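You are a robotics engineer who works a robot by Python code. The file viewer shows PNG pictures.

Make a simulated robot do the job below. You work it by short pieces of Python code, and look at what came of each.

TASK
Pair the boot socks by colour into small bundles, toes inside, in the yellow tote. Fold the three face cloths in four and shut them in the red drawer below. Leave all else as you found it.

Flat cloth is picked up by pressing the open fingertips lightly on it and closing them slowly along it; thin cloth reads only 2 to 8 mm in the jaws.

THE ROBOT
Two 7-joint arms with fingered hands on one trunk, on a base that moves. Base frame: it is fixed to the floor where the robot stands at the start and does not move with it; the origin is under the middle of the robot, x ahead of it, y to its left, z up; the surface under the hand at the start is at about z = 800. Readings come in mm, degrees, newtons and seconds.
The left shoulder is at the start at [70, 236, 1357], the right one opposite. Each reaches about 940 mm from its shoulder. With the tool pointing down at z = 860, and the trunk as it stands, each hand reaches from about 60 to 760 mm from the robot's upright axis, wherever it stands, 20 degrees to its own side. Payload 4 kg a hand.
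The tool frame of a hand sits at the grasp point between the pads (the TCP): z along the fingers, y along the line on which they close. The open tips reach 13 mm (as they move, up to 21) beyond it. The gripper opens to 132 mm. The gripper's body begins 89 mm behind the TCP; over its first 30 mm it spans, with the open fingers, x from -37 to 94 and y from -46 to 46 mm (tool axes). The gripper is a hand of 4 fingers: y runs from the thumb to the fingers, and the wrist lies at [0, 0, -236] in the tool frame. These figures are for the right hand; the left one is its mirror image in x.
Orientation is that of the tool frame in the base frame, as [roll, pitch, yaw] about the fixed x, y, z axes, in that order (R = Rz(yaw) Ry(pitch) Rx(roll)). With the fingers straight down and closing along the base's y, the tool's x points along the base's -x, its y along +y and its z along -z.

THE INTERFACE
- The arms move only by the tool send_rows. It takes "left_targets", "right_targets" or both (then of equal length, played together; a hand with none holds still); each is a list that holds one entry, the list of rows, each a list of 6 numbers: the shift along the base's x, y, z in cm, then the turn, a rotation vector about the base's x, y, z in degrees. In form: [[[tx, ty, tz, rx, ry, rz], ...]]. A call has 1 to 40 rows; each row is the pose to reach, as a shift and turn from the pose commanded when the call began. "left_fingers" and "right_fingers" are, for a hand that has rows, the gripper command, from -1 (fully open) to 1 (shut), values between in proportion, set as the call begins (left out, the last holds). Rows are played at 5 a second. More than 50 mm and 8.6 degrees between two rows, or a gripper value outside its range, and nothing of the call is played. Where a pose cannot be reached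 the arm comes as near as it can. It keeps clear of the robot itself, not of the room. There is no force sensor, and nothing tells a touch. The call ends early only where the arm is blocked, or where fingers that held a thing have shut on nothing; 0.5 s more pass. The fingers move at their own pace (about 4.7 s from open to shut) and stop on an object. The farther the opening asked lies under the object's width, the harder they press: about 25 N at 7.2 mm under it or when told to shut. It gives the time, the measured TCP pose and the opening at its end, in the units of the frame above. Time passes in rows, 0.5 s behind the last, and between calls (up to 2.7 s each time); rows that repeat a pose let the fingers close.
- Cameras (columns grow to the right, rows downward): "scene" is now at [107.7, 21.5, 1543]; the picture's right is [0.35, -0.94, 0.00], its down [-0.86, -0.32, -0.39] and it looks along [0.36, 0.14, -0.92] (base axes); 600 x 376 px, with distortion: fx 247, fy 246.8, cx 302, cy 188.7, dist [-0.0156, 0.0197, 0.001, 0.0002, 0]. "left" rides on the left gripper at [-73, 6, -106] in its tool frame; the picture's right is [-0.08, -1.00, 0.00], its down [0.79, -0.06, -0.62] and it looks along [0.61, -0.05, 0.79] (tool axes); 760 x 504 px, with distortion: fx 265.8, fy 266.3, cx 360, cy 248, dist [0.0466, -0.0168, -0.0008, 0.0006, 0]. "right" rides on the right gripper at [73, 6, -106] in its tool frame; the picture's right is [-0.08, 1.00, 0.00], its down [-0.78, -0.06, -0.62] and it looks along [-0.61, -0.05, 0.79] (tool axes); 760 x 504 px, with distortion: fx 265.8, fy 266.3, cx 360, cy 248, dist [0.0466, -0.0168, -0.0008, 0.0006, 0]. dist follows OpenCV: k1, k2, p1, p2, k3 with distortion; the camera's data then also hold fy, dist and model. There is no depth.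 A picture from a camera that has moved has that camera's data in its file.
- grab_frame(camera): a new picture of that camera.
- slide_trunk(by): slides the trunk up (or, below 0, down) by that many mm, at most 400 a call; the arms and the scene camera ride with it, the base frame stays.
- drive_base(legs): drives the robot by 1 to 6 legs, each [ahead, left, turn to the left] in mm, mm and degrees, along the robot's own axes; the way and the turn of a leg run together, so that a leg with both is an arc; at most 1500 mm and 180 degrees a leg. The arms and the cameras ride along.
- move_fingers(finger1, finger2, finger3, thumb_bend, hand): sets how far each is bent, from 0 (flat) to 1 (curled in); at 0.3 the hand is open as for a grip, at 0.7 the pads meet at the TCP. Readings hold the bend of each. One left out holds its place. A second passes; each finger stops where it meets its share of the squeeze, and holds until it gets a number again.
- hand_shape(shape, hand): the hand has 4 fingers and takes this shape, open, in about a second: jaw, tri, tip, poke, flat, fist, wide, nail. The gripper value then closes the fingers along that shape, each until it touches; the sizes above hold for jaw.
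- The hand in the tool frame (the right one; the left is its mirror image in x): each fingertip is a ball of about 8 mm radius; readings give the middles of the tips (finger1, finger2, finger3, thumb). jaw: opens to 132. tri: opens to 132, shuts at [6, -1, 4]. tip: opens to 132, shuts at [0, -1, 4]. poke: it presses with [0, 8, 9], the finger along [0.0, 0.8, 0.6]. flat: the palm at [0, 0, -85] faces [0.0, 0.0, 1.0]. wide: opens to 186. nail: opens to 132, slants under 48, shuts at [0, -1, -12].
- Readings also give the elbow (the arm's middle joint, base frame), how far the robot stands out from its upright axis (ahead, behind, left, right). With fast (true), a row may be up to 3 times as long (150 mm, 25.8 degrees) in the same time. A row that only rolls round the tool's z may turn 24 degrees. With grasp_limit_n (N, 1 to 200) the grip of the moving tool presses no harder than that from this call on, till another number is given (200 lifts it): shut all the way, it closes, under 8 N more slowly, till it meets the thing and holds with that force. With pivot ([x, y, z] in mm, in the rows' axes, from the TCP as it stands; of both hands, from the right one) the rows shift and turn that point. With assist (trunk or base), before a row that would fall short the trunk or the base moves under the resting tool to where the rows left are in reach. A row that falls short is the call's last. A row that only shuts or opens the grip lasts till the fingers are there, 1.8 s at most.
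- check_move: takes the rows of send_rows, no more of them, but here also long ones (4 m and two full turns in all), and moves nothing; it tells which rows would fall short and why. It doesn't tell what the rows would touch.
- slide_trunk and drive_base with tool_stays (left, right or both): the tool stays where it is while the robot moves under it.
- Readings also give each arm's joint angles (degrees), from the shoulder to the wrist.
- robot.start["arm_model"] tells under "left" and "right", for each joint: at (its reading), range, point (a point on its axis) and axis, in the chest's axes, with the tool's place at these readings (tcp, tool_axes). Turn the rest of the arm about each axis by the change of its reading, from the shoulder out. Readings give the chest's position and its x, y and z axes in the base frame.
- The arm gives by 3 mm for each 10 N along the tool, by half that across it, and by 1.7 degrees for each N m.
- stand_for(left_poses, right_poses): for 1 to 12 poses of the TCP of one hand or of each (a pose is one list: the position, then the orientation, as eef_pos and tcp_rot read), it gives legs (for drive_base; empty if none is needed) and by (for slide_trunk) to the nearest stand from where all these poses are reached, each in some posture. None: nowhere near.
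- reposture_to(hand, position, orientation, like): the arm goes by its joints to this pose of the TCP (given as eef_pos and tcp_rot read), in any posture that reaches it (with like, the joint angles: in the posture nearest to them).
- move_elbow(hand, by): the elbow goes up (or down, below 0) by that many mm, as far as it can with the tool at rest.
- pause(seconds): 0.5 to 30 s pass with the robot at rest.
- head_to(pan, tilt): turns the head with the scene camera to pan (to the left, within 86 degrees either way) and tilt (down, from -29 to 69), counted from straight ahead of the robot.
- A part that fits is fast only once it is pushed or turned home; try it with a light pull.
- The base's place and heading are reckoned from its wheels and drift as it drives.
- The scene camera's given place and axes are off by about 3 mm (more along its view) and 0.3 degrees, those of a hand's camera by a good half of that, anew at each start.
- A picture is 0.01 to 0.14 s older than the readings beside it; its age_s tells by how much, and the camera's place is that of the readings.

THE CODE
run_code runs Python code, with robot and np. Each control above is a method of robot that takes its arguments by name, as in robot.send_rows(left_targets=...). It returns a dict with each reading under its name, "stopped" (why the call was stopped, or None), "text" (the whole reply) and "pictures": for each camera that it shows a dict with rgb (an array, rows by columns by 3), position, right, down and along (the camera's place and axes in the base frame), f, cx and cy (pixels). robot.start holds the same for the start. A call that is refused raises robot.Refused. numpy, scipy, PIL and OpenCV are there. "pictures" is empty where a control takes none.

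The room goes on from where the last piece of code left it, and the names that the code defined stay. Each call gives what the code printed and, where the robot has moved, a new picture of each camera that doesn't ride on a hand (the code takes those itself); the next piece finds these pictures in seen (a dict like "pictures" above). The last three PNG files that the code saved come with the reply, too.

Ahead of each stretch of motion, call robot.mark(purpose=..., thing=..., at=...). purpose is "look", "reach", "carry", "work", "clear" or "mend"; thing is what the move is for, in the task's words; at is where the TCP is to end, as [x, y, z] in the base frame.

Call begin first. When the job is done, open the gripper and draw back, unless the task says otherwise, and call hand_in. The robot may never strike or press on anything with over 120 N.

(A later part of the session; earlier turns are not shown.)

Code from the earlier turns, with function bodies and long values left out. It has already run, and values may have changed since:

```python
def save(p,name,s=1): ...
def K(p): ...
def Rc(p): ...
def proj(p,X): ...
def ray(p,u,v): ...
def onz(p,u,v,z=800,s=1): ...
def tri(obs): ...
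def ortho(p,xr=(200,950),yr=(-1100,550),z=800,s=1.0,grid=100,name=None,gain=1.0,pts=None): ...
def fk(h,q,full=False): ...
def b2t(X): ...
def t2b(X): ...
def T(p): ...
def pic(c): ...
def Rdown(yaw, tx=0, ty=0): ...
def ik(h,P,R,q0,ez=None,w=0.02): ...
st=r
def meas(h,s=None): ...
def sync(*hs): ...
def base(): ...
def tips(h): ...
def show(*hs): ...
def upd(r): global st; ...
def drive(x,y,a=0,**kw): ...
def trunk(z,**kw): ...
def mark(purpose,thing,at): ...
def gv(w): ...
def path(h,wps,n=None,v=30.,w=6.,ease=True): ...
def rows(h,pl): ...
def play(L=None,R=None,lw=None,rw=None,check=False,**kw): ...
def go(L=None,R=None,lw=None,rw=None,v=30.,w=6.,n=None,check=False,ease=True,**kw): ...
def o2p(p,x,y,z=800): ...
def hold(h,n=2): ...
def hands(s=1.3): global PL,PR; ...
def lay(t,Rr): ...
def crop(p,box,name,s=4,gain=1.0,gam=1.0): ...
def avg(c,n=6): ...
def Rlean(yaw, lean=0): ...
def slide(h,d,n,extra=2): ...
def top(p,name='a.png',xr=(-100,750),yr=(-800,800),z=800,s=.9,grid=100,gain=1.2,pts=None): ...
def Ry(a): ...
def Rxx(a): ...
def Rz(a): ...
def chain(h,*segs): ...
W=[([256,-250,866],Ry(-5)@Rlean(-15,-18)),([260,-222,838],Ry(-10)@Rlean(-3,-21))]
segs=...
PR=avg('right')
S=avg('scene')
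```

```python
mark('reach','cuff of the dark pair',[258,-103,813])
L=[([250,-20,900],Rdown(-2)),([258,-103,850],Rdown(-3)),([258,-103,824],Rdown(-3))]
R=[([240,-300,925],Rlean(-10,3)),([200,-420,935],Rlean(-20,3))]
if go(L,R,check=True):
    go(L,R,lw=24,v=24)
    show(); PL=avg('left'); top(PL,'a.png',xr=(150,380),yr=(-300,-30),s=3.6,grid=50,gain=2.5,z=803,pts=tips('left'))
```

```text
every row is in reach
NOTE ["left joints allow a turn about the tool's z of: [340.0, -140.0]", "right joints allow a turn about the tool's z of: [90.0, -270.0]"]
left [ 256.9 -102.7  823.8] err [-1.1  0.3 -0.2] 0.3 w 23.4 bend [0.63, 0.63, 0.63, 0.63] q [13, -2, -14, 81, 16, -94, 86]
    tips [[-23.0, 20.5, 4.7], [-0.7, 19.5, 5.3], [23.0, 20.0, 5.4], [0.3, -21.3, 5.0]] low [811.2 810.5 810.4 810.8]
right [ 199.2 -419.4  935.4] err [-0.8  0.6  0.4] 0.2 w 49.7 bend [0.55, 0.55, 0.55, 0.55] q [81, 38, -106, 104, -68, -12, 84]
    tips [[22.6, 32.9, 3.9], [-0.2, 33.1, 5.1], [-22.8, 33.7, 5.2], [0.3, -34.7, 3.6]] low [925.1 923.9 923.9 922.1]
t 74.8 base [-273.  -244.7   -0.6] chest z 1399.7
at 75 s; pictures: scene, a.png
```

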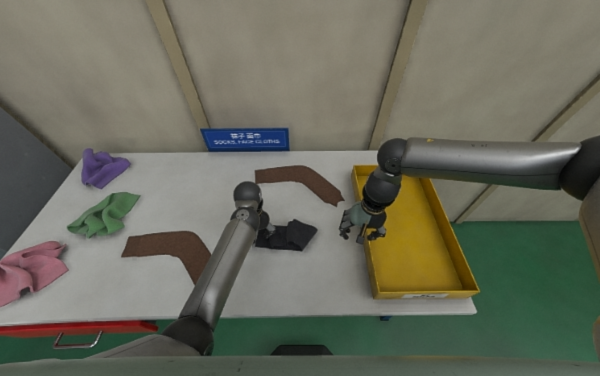

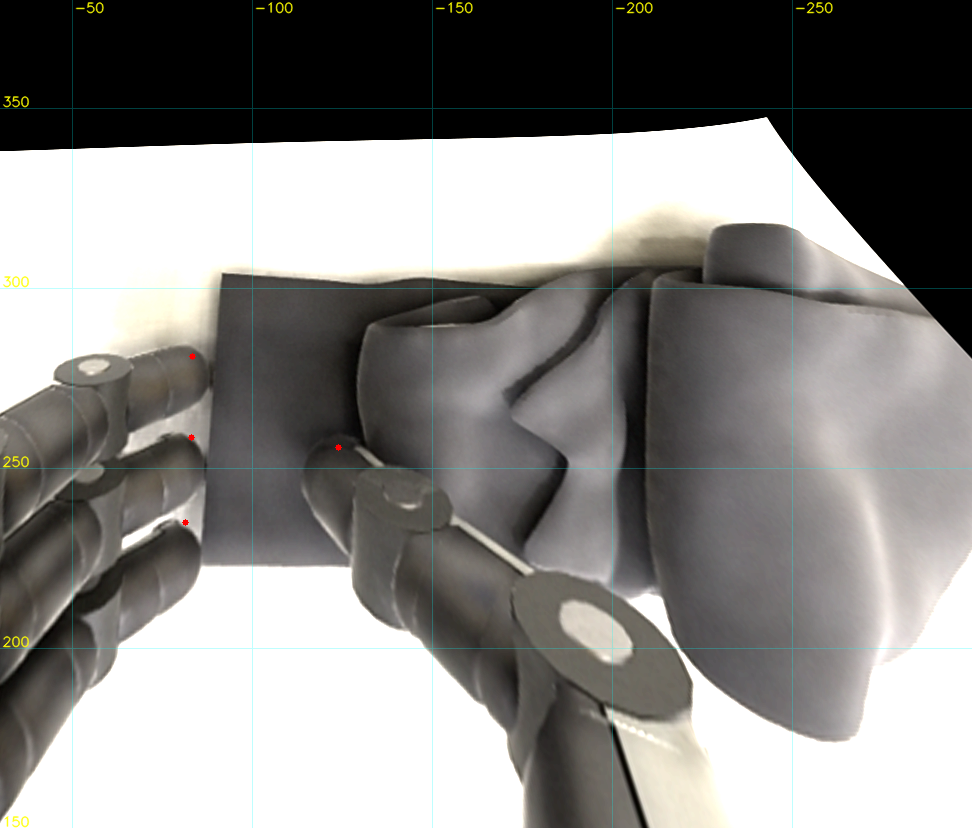

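```python
go([[259,-102,812.5]],v=6)
show('left')
play(slide('left',[0,-7,0],5,2),None,lw=0,grasp_limit_n=12)
show('left'); PL=avg('left'); crop(PL,(230,90,680,380),'a.png',2.8,2.2)
```

```text
NOTE ["left joints allow a turn about the tool's z of: [360.0, -120.0]"]
left [ 258.3 -102.8  814.8] err [-0.7 -0.8  2.3] 0.3 w 23.4 bend [0.63, 0.63, 0.63, 0.63] q [13, -2, -13, 79, 16, -92, 86]
    tips [[-23.0, 20.5, 4.7], [-0.7, 19.5, 5.3], [23.0, 20.0, 5.4], [0.1, -20.4, 3.5]] low [802.2 801.5 801.3 803.3]
t 75.6 base [-273.  -244.7   -0.6] chest z 1399.6
NOTE ["left joints allow a turn about the tool's z of: [360.0, -110.0]"]
left [ 258.6 -109.3  814.9] err [-0.4 -0.3  2.4] 0.4 w 0.0 bend [0.73, 0.71, 0.72, 0.7] q [13, -3, -14, 79, 16, -92, 86]
    tips [[-22.9, 0.8, 4.1], [0.5, 5.0, 7.8], [22.7, 1.7, 5.4], [-0.2, -7.5, 4.5]] low [802.9 799.1 801.4 802.4]
t 77.5 base [-273.  -244.7   -0.6] chest z 1399.5
at 78 s; pictures: scene, a.png
```

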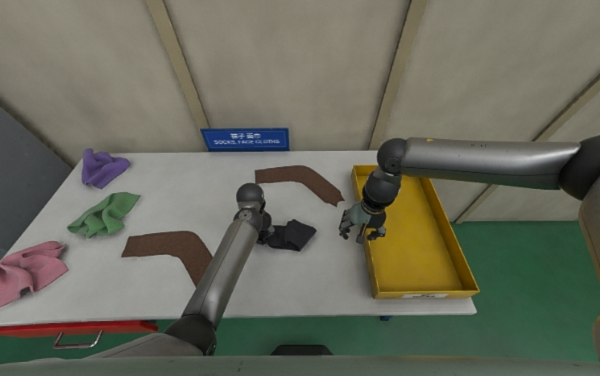

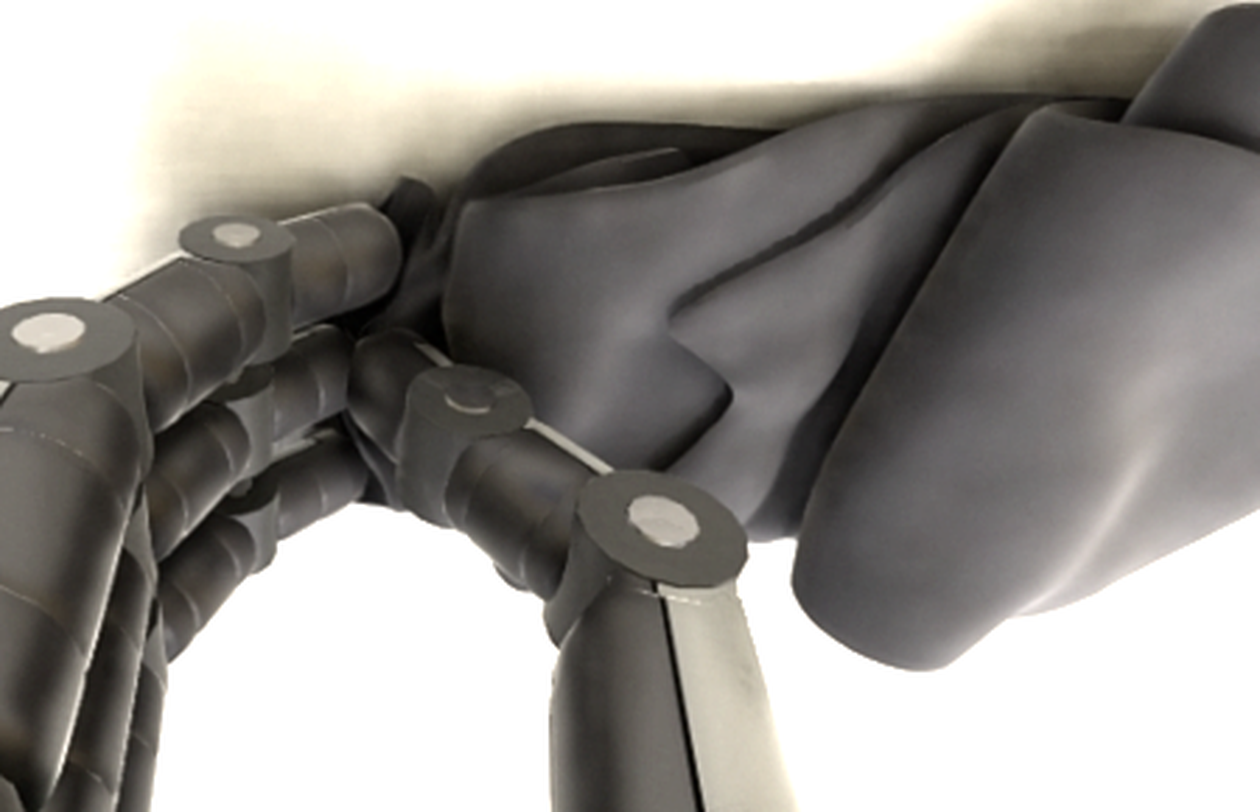

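```python
mark('work','wrap the dark cuff over the roll',[262,-255,860])
go([([259,-116,838],Rlean(-3,0)),([260,-145,868],Rlean(-3,3)),([261,-185,884],Rlean(-3,8))],v=13)
show('left'); PL=avg('left'); crop(PL,(230,90,680,380),'a.png',2.8,2.2)
PR=avg('right'); crop(PR,(380,50,760,400),'b.png',2.8,2.6)
```

```text
NOTE ["left joints allow a turn about the tool's z of: [150.0, -110.0]"]
left [ 260.1 -185.6  884.4] err [-0.9 -0.6  0.4] 0.2 w 0.0 bend [0.72, 0.69, 0.72, 0.7] q [22, -1, -36, 81, 21, -104, 101]
    tips [[-23.3, 3.2, 5.4], [0.7, 8.0, 5.5], [22.7, 1.7, 5.4], [-0.4, -6.3, 2.9]] low [871.5 872.1 871.3 872.6]
t 80.3 base [-273.  -244.7   -0.6] chest z 1399.7
at 80 s; pictures: scene, a.png, b.png
```

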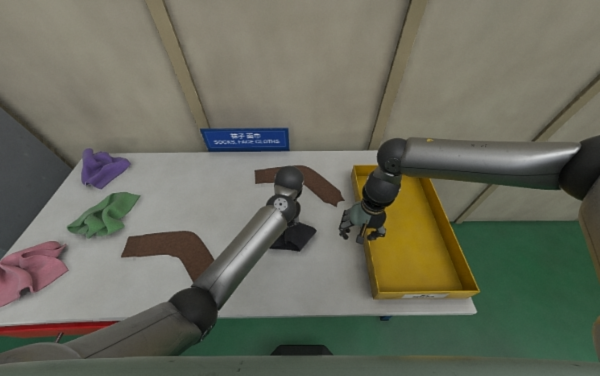

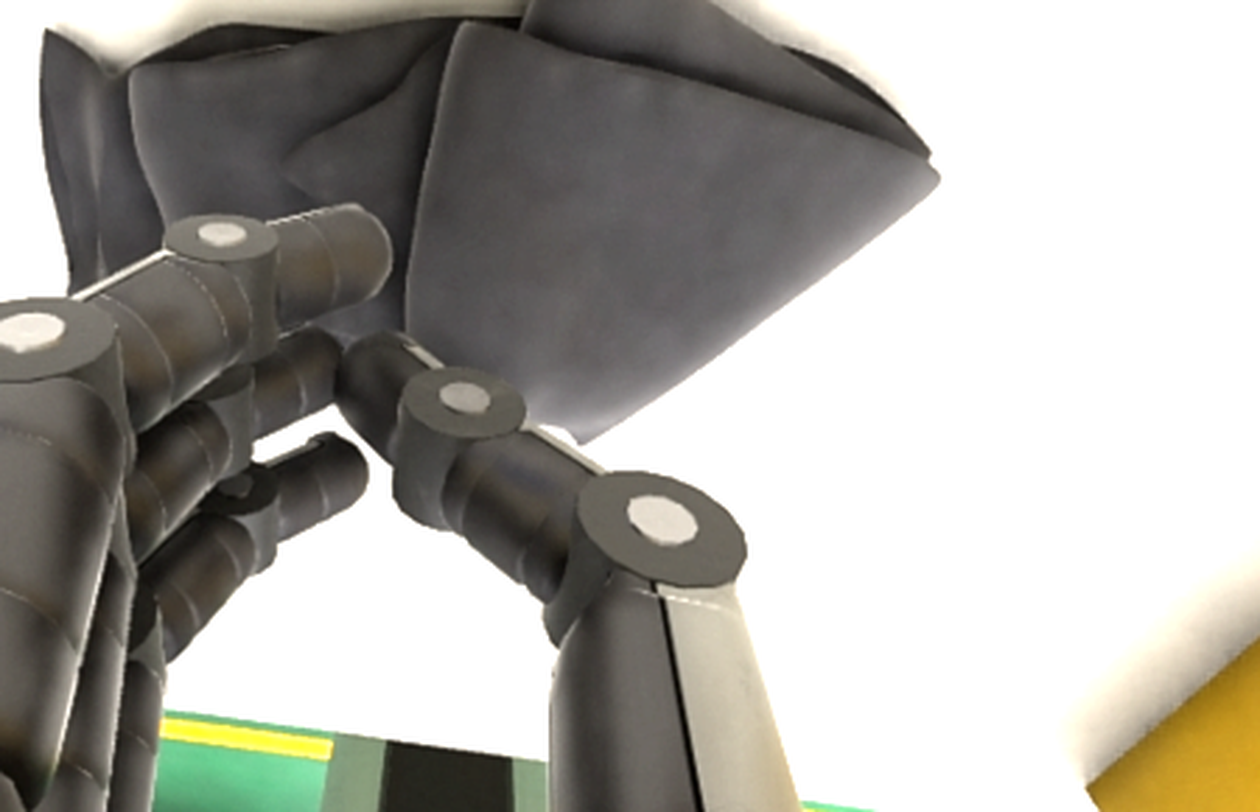

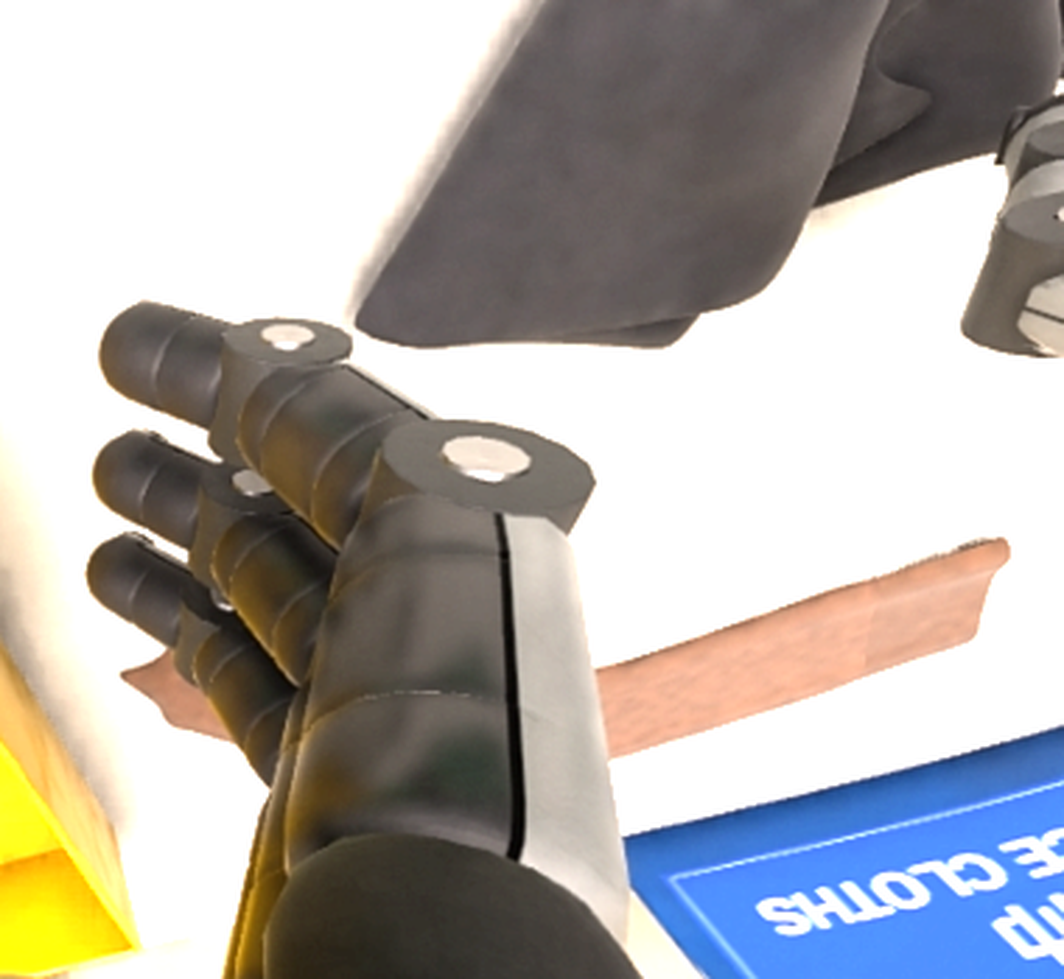

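```python
top(PL,'a.png',xr=(170,350),yr=(-330,-50),s=4,grid=50,gain=2.5,z=805); S=avg('scene'); top(S,'c.png',xr=(150,400),yr=(-400,0),s=3,grid=50,gain=1.7); save(PL,'b.png',1.5)
```

```text
at 80 s; pictures: a.png, c.png, b.png
```

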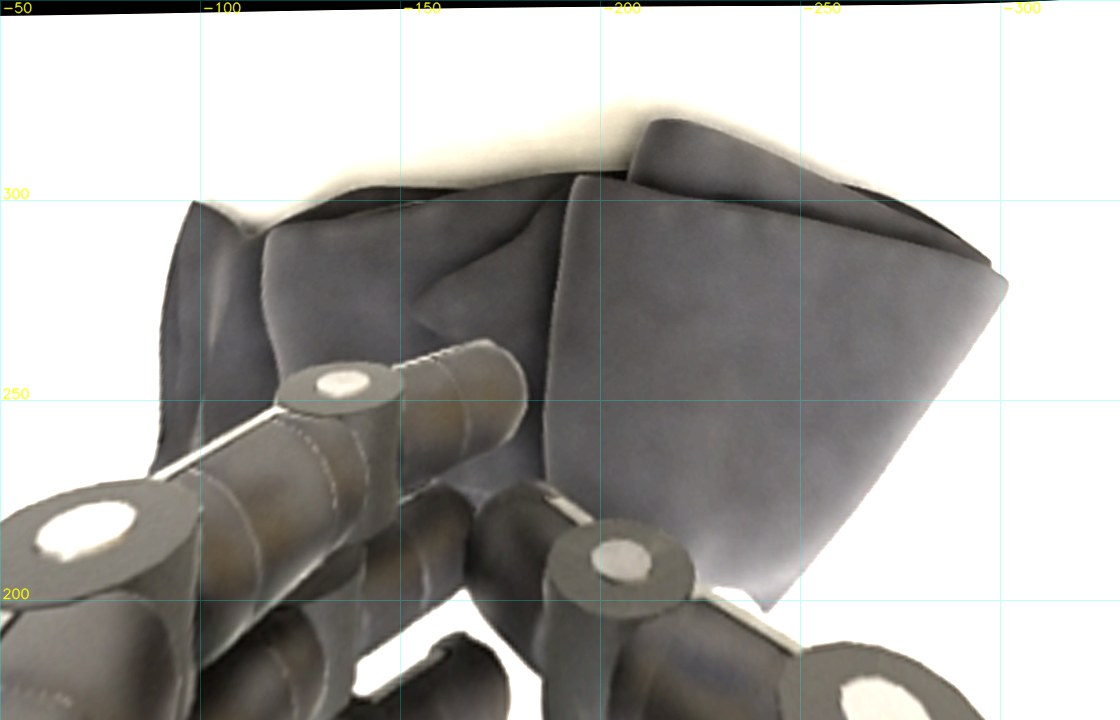

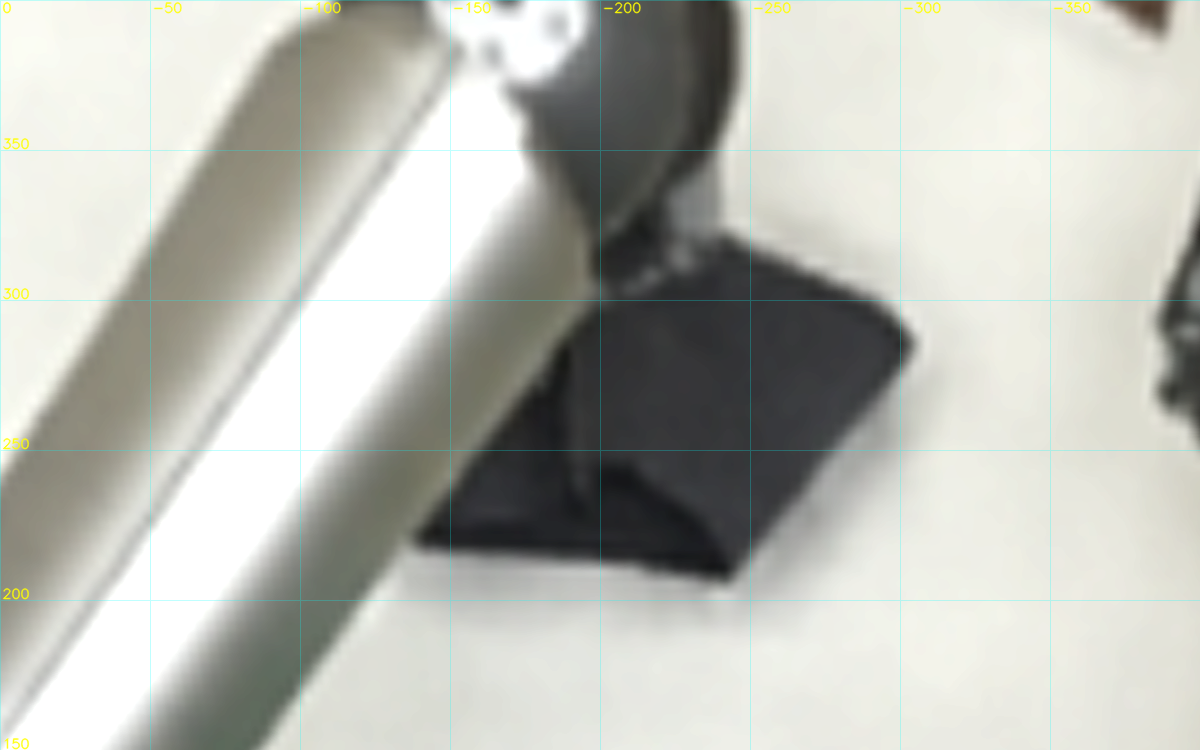

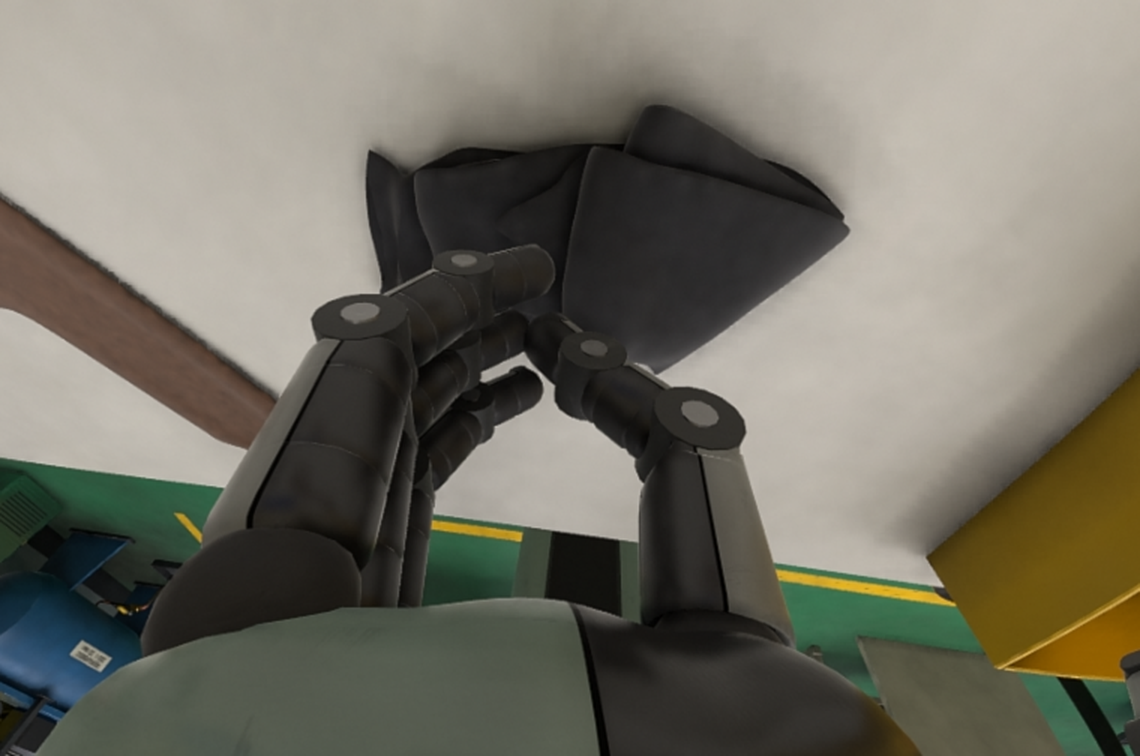

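```python
mark('mend','cuff of the dark pair',[259,-111,813])
Rg=Rlean(-3,-5)
go([([259,-122,860],Rlean(-3,-2)),([259,-110,835],Rg),([259,-110,815],Rg)],lw=46,v=13)
show('left'); PL=avg('left'); crop(PL,(230,90,680,380),'a.png',2.8,2.2)
play(slide('left',[0,-16,-1.5],8,2),None,lw=0,grasp_limit_n=12)
show('left'); PL=avg('left'); crop(PL,(230,90,680,380),'b.png',2.8,2.2)
```

```text
NOTE ["left joints allow a turn about the tool's z of: [360.0, -80.0]"]
left [ 258.  -109.9  816.4] err [-1.   0.1  1.4] 0.3 w 44.8 bend [0.56, 0.56, 0.56, 0.56] q [12, -6, -8, 80, 17, -92, 79]
    tips [[-23.3, 30.9, 6.2], [0.5, 31.1, 6.1], [23.3, 30.9, 6.0], [-0.1, -32.3, 4.4]] low [799.7 799.7 799.8 806.7]
t 82.9 base [-273.  -244.7   -0.6] chest z 1399.8
NOTE ["left joints allow a turn about the tool's z of: [360.0, -60.0]"]
left [ 259.3 -126.6  816.3] err [ 0.3 -0.6  2.8] 0.3 w 0.0 bend [0.73, 0.71, 0.73, 0.67] q [13, -7, -9, 79, 17, -91, 80]
    tips [[-22.7, 0.0, 3.9], [-0.4, 6.7, 6.8], [23.0, -0.2, 4.3], [0.4, -13.5, 3.1]] low [804.5 801.  803.9 806.4]
t 85.4 base [-273.  -244.7   -0.6] chest z 1399.6
at 85 s; pictures: scene, a.png, b.png
```

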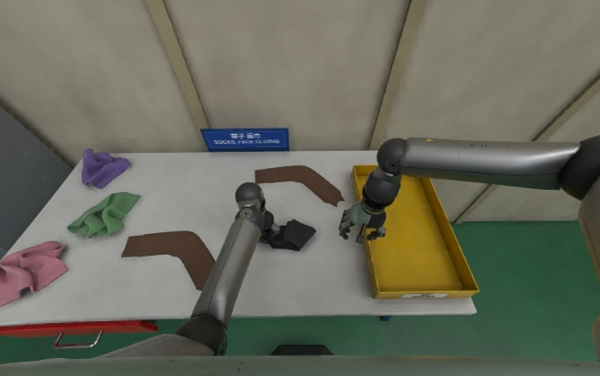

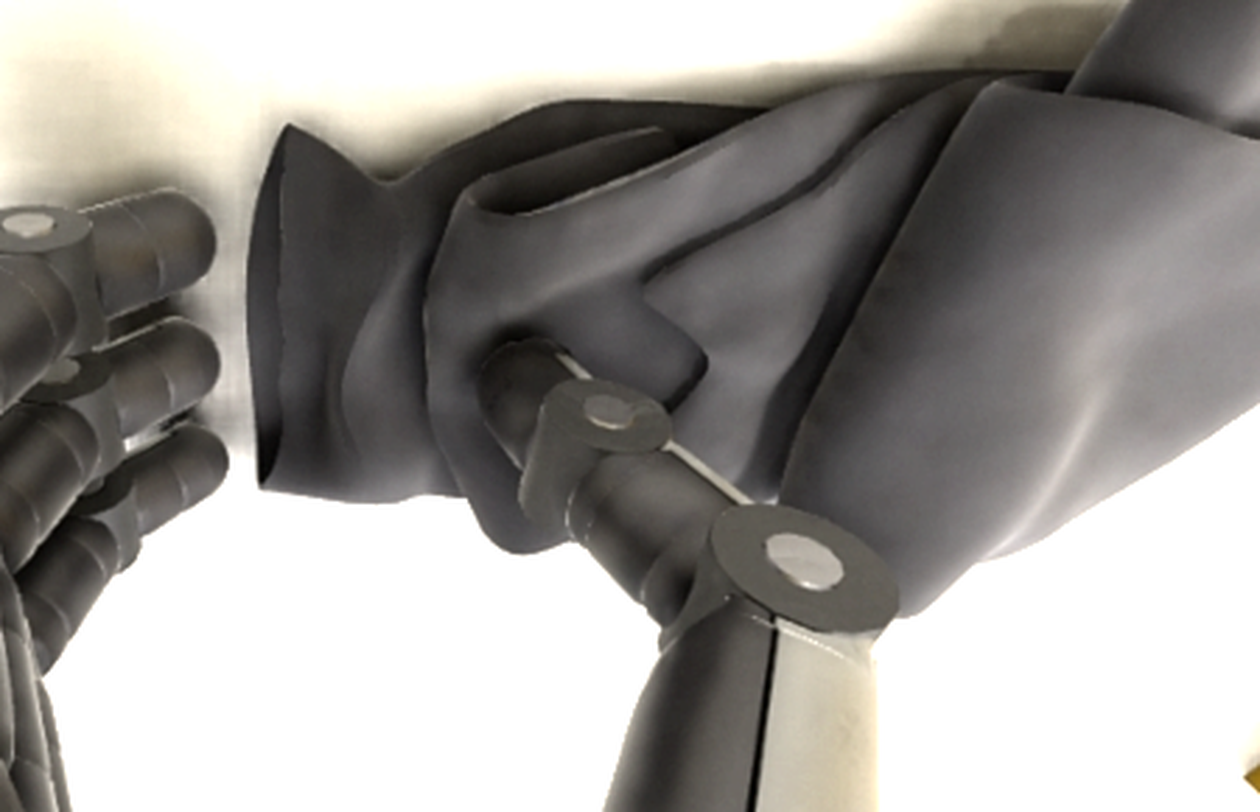

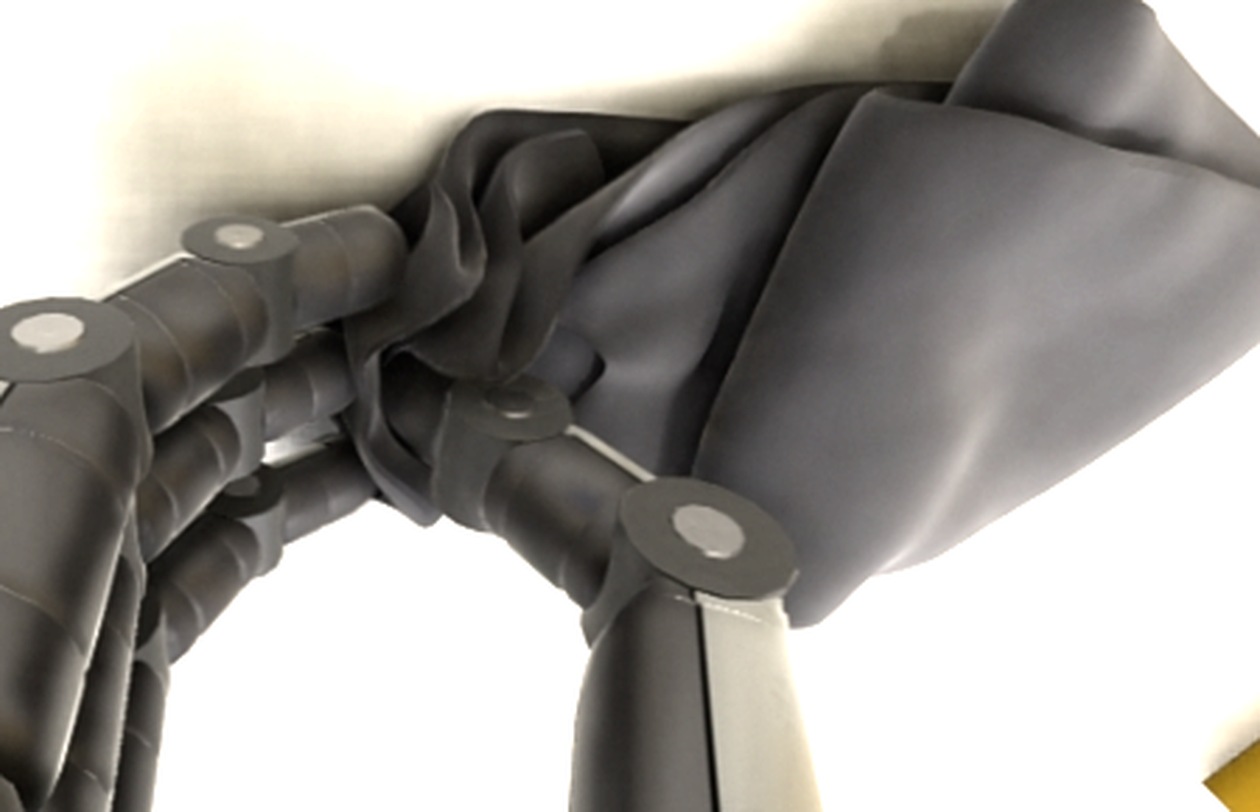

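```python
mark('work','wrap the dark cuffs over the roll',[262,-232,860])
W=[([259,-134,840],Rlean(-3,-2)),([260,-160,868],Rlean(-3,4)),([261,-195,878],Rlean(-3,12)),([262,-232,864],Rlean(-3,20))]
if go(W,v=13,check=True):
    go(W,v=13)
    show('left'); PL=avg('left'); crop(PL,(180,60,680,380),'a.png',2.5,2.2)
    PR=avg('right'); crop(PR,(380,0,760,350),'b.png',2.8,2.6)
```

```text
every row is in reach
NOTE ["left joints allow a turn about the tool's z of: [360.0, -90.0]"]
left [ 261.  -232.8  863.8] err [-1.  -0.8 -0.2] 0.2 w 0.0 bend [0.74, 0.69, 0.74, 0.68] q [31, -7, -51, 63, 24, -104, 109]
    tips [[-22.7, -1.9, 4.2], [0.0, 7.4, 7.1], [23.6, -2.5, 2.5], [-0.1, -9.9, 2.8]] low [851.1 851.7 852.7 849.8]
t 88.9 base [-273.  -244.7   -0.6] chest z 1399.4
at 89 s; pictures: scene, a.png, b.png
```

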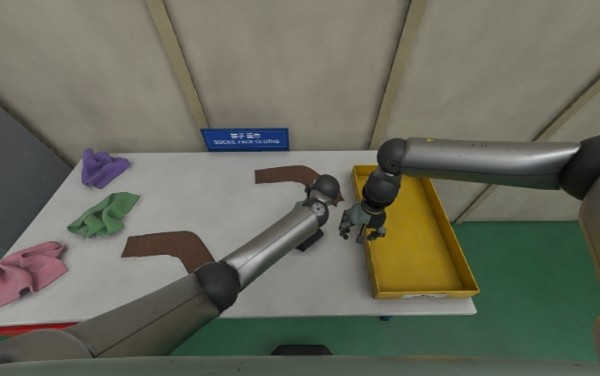

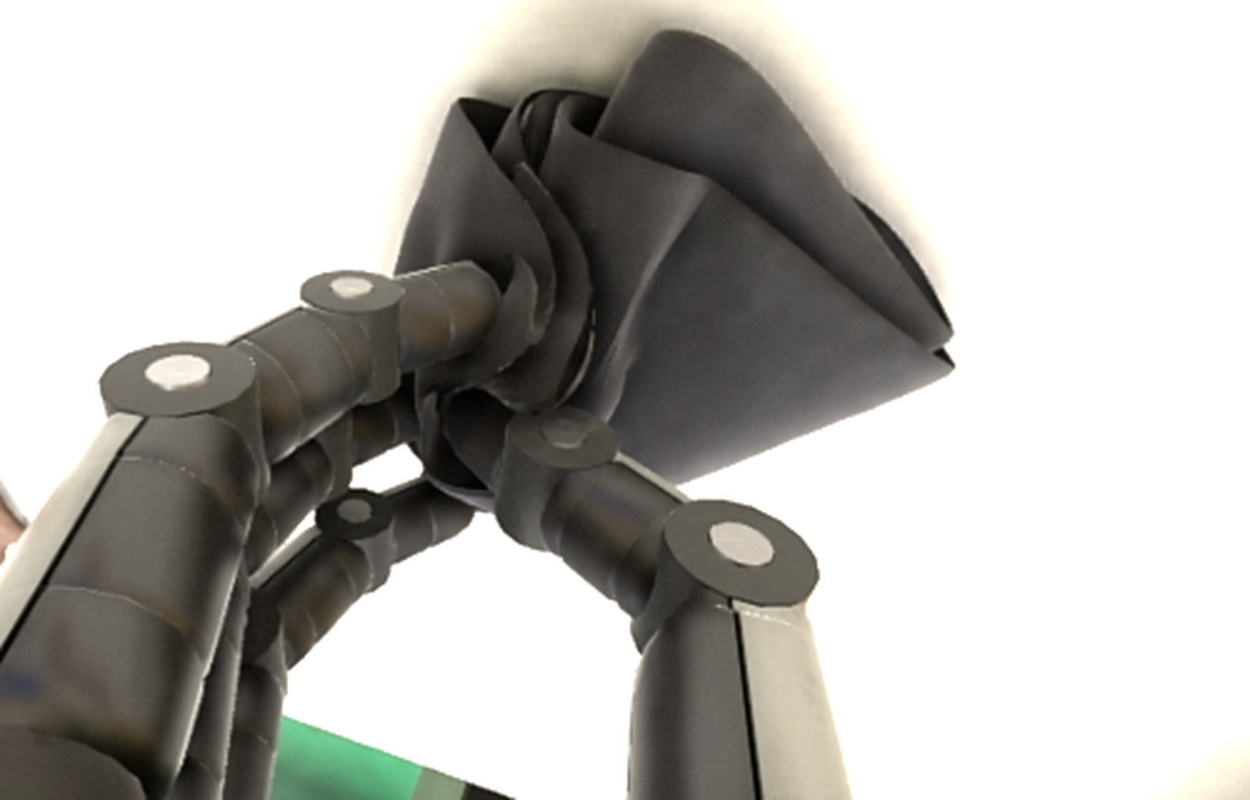

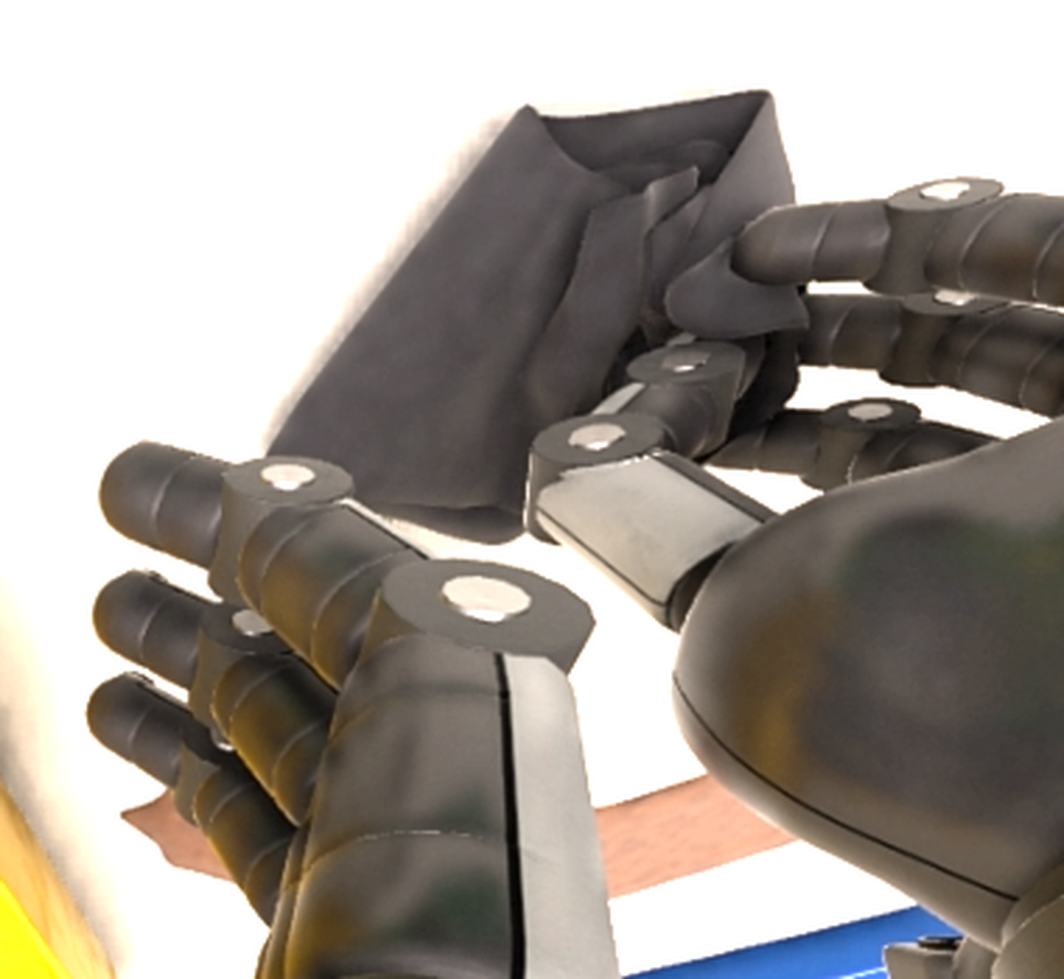

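```python
W=[([262,-254,848],Ry(-4)@Rlean(-3,17))]
segs=[([([262,-284,850],Ry(-4)@Rlean(-3,4))],dict(n=7,ease=False)),([([262,-280,885],Rlean(-3,0)),([258,-150,925],Rlean(-3,-3))],dict(v=22))]
if play(chain('left',(W,dict(v=12)),*segs),check=True):
    go(W,v=12); show('left')
    mark('clear','dark bundle',[258,-150,925])
    play(chain('left',*segs),lw=36)
    show('left'); PL=avg('left'); crop(PL,(300,30,760,350),'a.png',2.5,2.2)
    PR=avg('right'); crop(PR,(380,0,760,350),'b.png',2.8,2.6); S=avg('scene'); top(S,'c.png',xr=(150,400),yr=(-400,0),s=3,grid=50,gain=1.7,z=820)
```

```text
left hand would fall short: row 12, 13, 14, 15, 16, 17, 18, 19, 20 (row 12: the arm would meet the robot's body; short by 16.0 mm and 3.0 degrees; another posture of the arm reaches the last pose; with assist the robot looks for a place from which the rows are in reach)
at 89 s; pictures: scene
```

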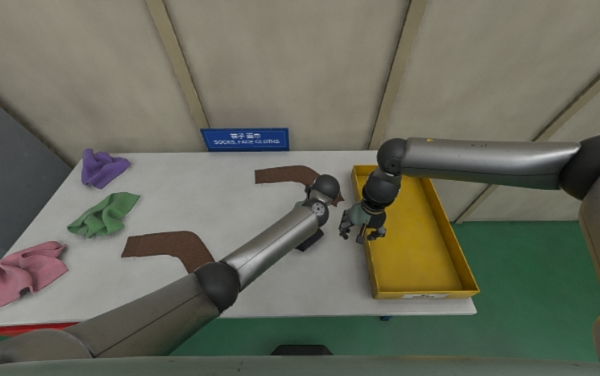

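```python
W=[([262,-254,848],Ry(-2)@Rlean(-3,10))]
segs=[([([262,-282,851],Rlean(-3,-2))],dict(n=7,ease=False)),([([262,-278,885],Rlean(-3,-4)),([258,-150,925],Rlean(-3,-4))],dict(v=22))]
if play(chain('left',(W,dict(v=12)),*segs),check=True):
    go(W,v=12); show('left')
    mark('clear','dark bundle',[258,-150,925])
    play(chain('left',*segs),lw=36)
    show('left'); PL=avg('left'); crop(PL,(300,30,760,350),'a.png',2.5,2.2)
    PR=avg('right'); crop(PR,(380,0,760,350),'b.png',2.8,2.6); S=avg('scene'); top(S,'c.png',xr=(150,400),yr=(-400,0),s=3,grid=50,gain=1.7,z=820)
```

```text
left hand would fall short: row 11, 12, 13, 14, 15, 16, 17, 18, 19, 20 (row 11: the arm would meet the robot's body; short by 7.0 mm and 0.0 degrees; another posture of the arm reaches the last pose; with assist the robot looks for a place from which the rows are in reach)
at 89 s; pictures: scene
```

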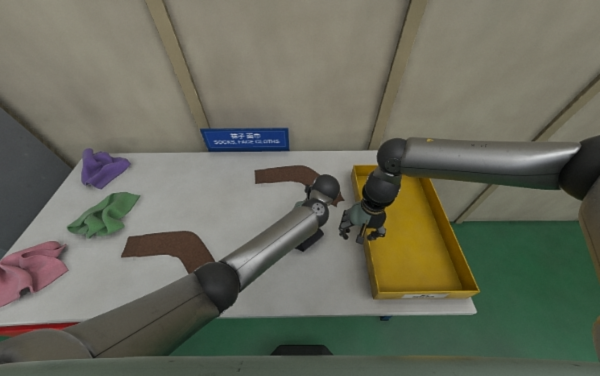

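```python
go(W,v=12); show('left')
for segs in ([([([262,-282,851],Rlean(-3,-2))],dict(n=7,ease=False)),([([262,-278,885],Rlean(-3,-4)),([258,-150,925],Rlean(-3,-4))],dict(v=22))],
  [([([262,-276,851],Rlean(-3,-6))],dict(n=7,ease=False)),([([262,-262,885],Rlean(-3,-10)),([258,-150,925],Rlean(-3,-4))],dict(v=22))]):
    play(chain('left',*segs),check=True)
    play(chain('left',*segs),path('right',[[200,-500,950]],n=8),check=True)
```

```text
NOTE ["left joints allow a turn about the tool's z of: [360.0, -40.0]"]
left [ 261.4 -254.9  847.9] err [-0.6 -0.9 -0.1] 0.1 w 0.0 bend [0.74, 0.69, 0.74, 0.68] q [26, -8, -43, 66, 24, -96, 105]
    tips [[-22.7, -1.9, 4.2], [0.0, 7.4, 7.1], [23.6, -2.5, 2.5], [-0.1, -9.9, 2.8]] low [836.2 834.2 836.2 835.4]
t 90.1 base [-273.  -244.7   -0.6] chest z 1399.4
left hand would fall short: row 8, 9, 10, 11, 12, 13, 14, 15, 16, 17 (row 8: the arm would meet the robot's body; short by 13.0 mm and 1.0 degrees; another posture of the arm reaches the last pose; with assist the robot looks for a place from which the rows are in reach)
left hand would fall short: row 8, 9, 10, 11, 12, 13, 14, 15, 16, 17 (row 8: the arm would meet the robot's body; short by 13.0 mm and 1.0 degrees; another posture of the arm reaches the last pose; with assist the robot looks for a place from which the rows are in reach)
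left hand would fall short: row 8, 9, 10, 11, 12, 13, 14, 15, 16 (row 8: the arm would meet the robot's body; short by 12.0 mm and 1.0 degrees; another posture of the arm reaches the last pose; with assist the robot looks for a place from which the rows are in reach)
left hand would fall short: row 8, 9, 10, 11, 12, 13, 14, 15, 16 (row 8: the arm would meet the robot's body; short by 12.0 mm and 1.0 degrees; another posture of the arm reaches the last pose; with assist the robot looks for a place from which the rows are in reach)
at 90 s; pictures: scene
```

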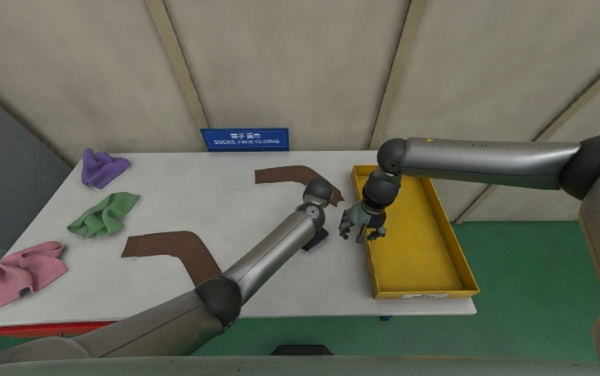

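```python
segs=[([([262,-280,851],Rlean(-3,14))],dict(n=7,ease=False)),([([262,-272,888],Rlean(-3,14)),([258,-130,925],Rlean(-3,5))],dict(v=22))]
if play(chain('left',*segs),check=True):
    mark('clear','dark bundle',[258,-130,925])
    play(chain('left',*segs),lw=36)
    show('left'); PL=avg('left'); crop(PL,(300,30,760,350),'a.png',2.5,2.2)
    PR=avg('right'); crop(PR,(380,0,760,350),'b.png',2.8,2.6); S=avg('scene'); top(S,'c.png',xr=(150,400),yr=(-400,0),s=3,grid=50,gain=1.7,z=820)
```

```text
left hand would fall short: row 8, 9, 10, 11, 12, 13, 14, 15, 16, 17, 18 (row 8: the arm would meet the robot's body; short by 14.0 mm and 0.0 degrees; another posture of the arm reaches the last pose; with assist the robot looks for a place from which the rows are in reach)
at 92 s; pictures: scene
```

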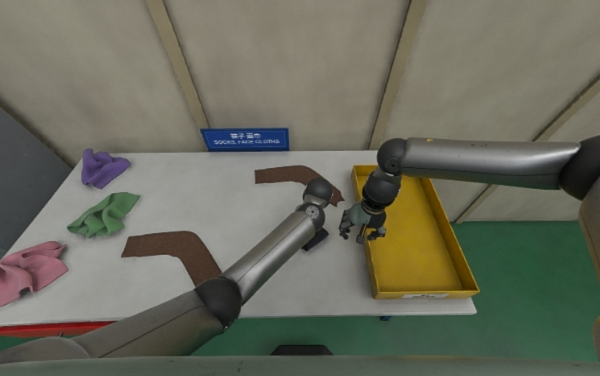

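```python
for y1,ln,x1 in [(-256,12,262),(-266,12,262),(-272,12,262),(-272,20,262),(-280,10,275)]:
    segs=[([([x1,y1,851],Rlean(-3,ln))],dict(n=6,ease=False)),([([x1,y1+8,888],Rlean(-3,ln)),([258,-130,925],Rlean(-3,5))],dict(v=22))]
    print(y1,ln,x1); play(chain('left',*segs),check=True)
print(b2t(st['left_elbow']),st['left_joint angles'])
```

```text
-256 12 262
every row is in reach
-266 12 262
every row is in reach
-272 12 262
every row is in reach
-272 20 262
left hand would fall short: row 6 (row 6: the arm would meet the robot's body; short by 5.0 mm and 3.0 degrees; another posture of the arm reaches the last pose; with assist the robot looks for a place from which the rows are in reach)
-280 10 275
left hand would fall short: row 8, 9, 10, 11, 12, 13, 14, 15, 16, 17 (row 8: the arm would meet the robot's body; short by 8.0 mm and 0.0 degrees; another posture of the arm reaches the last pose; with assist the robot looks for a place from which the rows are in reach)
[ -36.6  -84.  1102. ] [25.6, -8.0, -42.9, 66.5, 24.4, -96.0, 105.0]
at 92 s; pictures: scene
```

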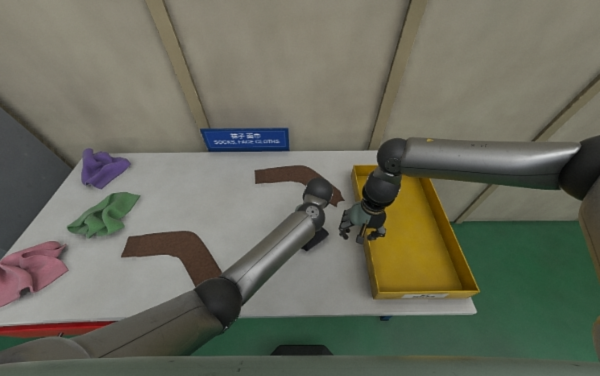

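```python
segs=[([([262,-271,850],Rlean(-3,12))],dict(n=6,ease=False)),([([262,-266,890],Rlean(-3,12)),([258,-110,925],Rlean(-3,5))],dict(v=22))]
if play(chain('left',*segs),check=True):
    mark('clear','dark bundle',[258,-110,925])
    play(chain('left',*segs),lw=30)
    show('left'); PL=avg('left'); crop(PL,(300,30,760,350),'a.png',2.5,2.2)
    PR=avg('right'); crop(PR,(380,0,760,350),'b.png',2.8,2.6); S=avg('scene'); top(S,'c.png',xr=(150,400),yr=(-400,0),s=3,grid=50,gain=1.7,z=820)
```

```text
every row is in reach
NOTE ["left joints allow a turn about the tool's z of: [100.0, -100.0]"]
left [ 257.5 -110.4  925.4] err [-0.5 -0.4  0.4] 0.3 w 29.7 bend [0.61, 0.61, 0.61, 0.61] q [16, 1, -18, 94, 1, -110, 103]
    tips [[-23.7, 22.3, 4.7], [0.4, 22.7, 5.1], [23.2, 22.8, 5.3], [0.9, -24.9, 3.5]] low [914.8 914.4 914.1 911.7]
t 96.6 base [-273.  -244.7   -0.6] chest z 1399.6
at 97 s; pictures: scene, a.png, b.png, c.png
```

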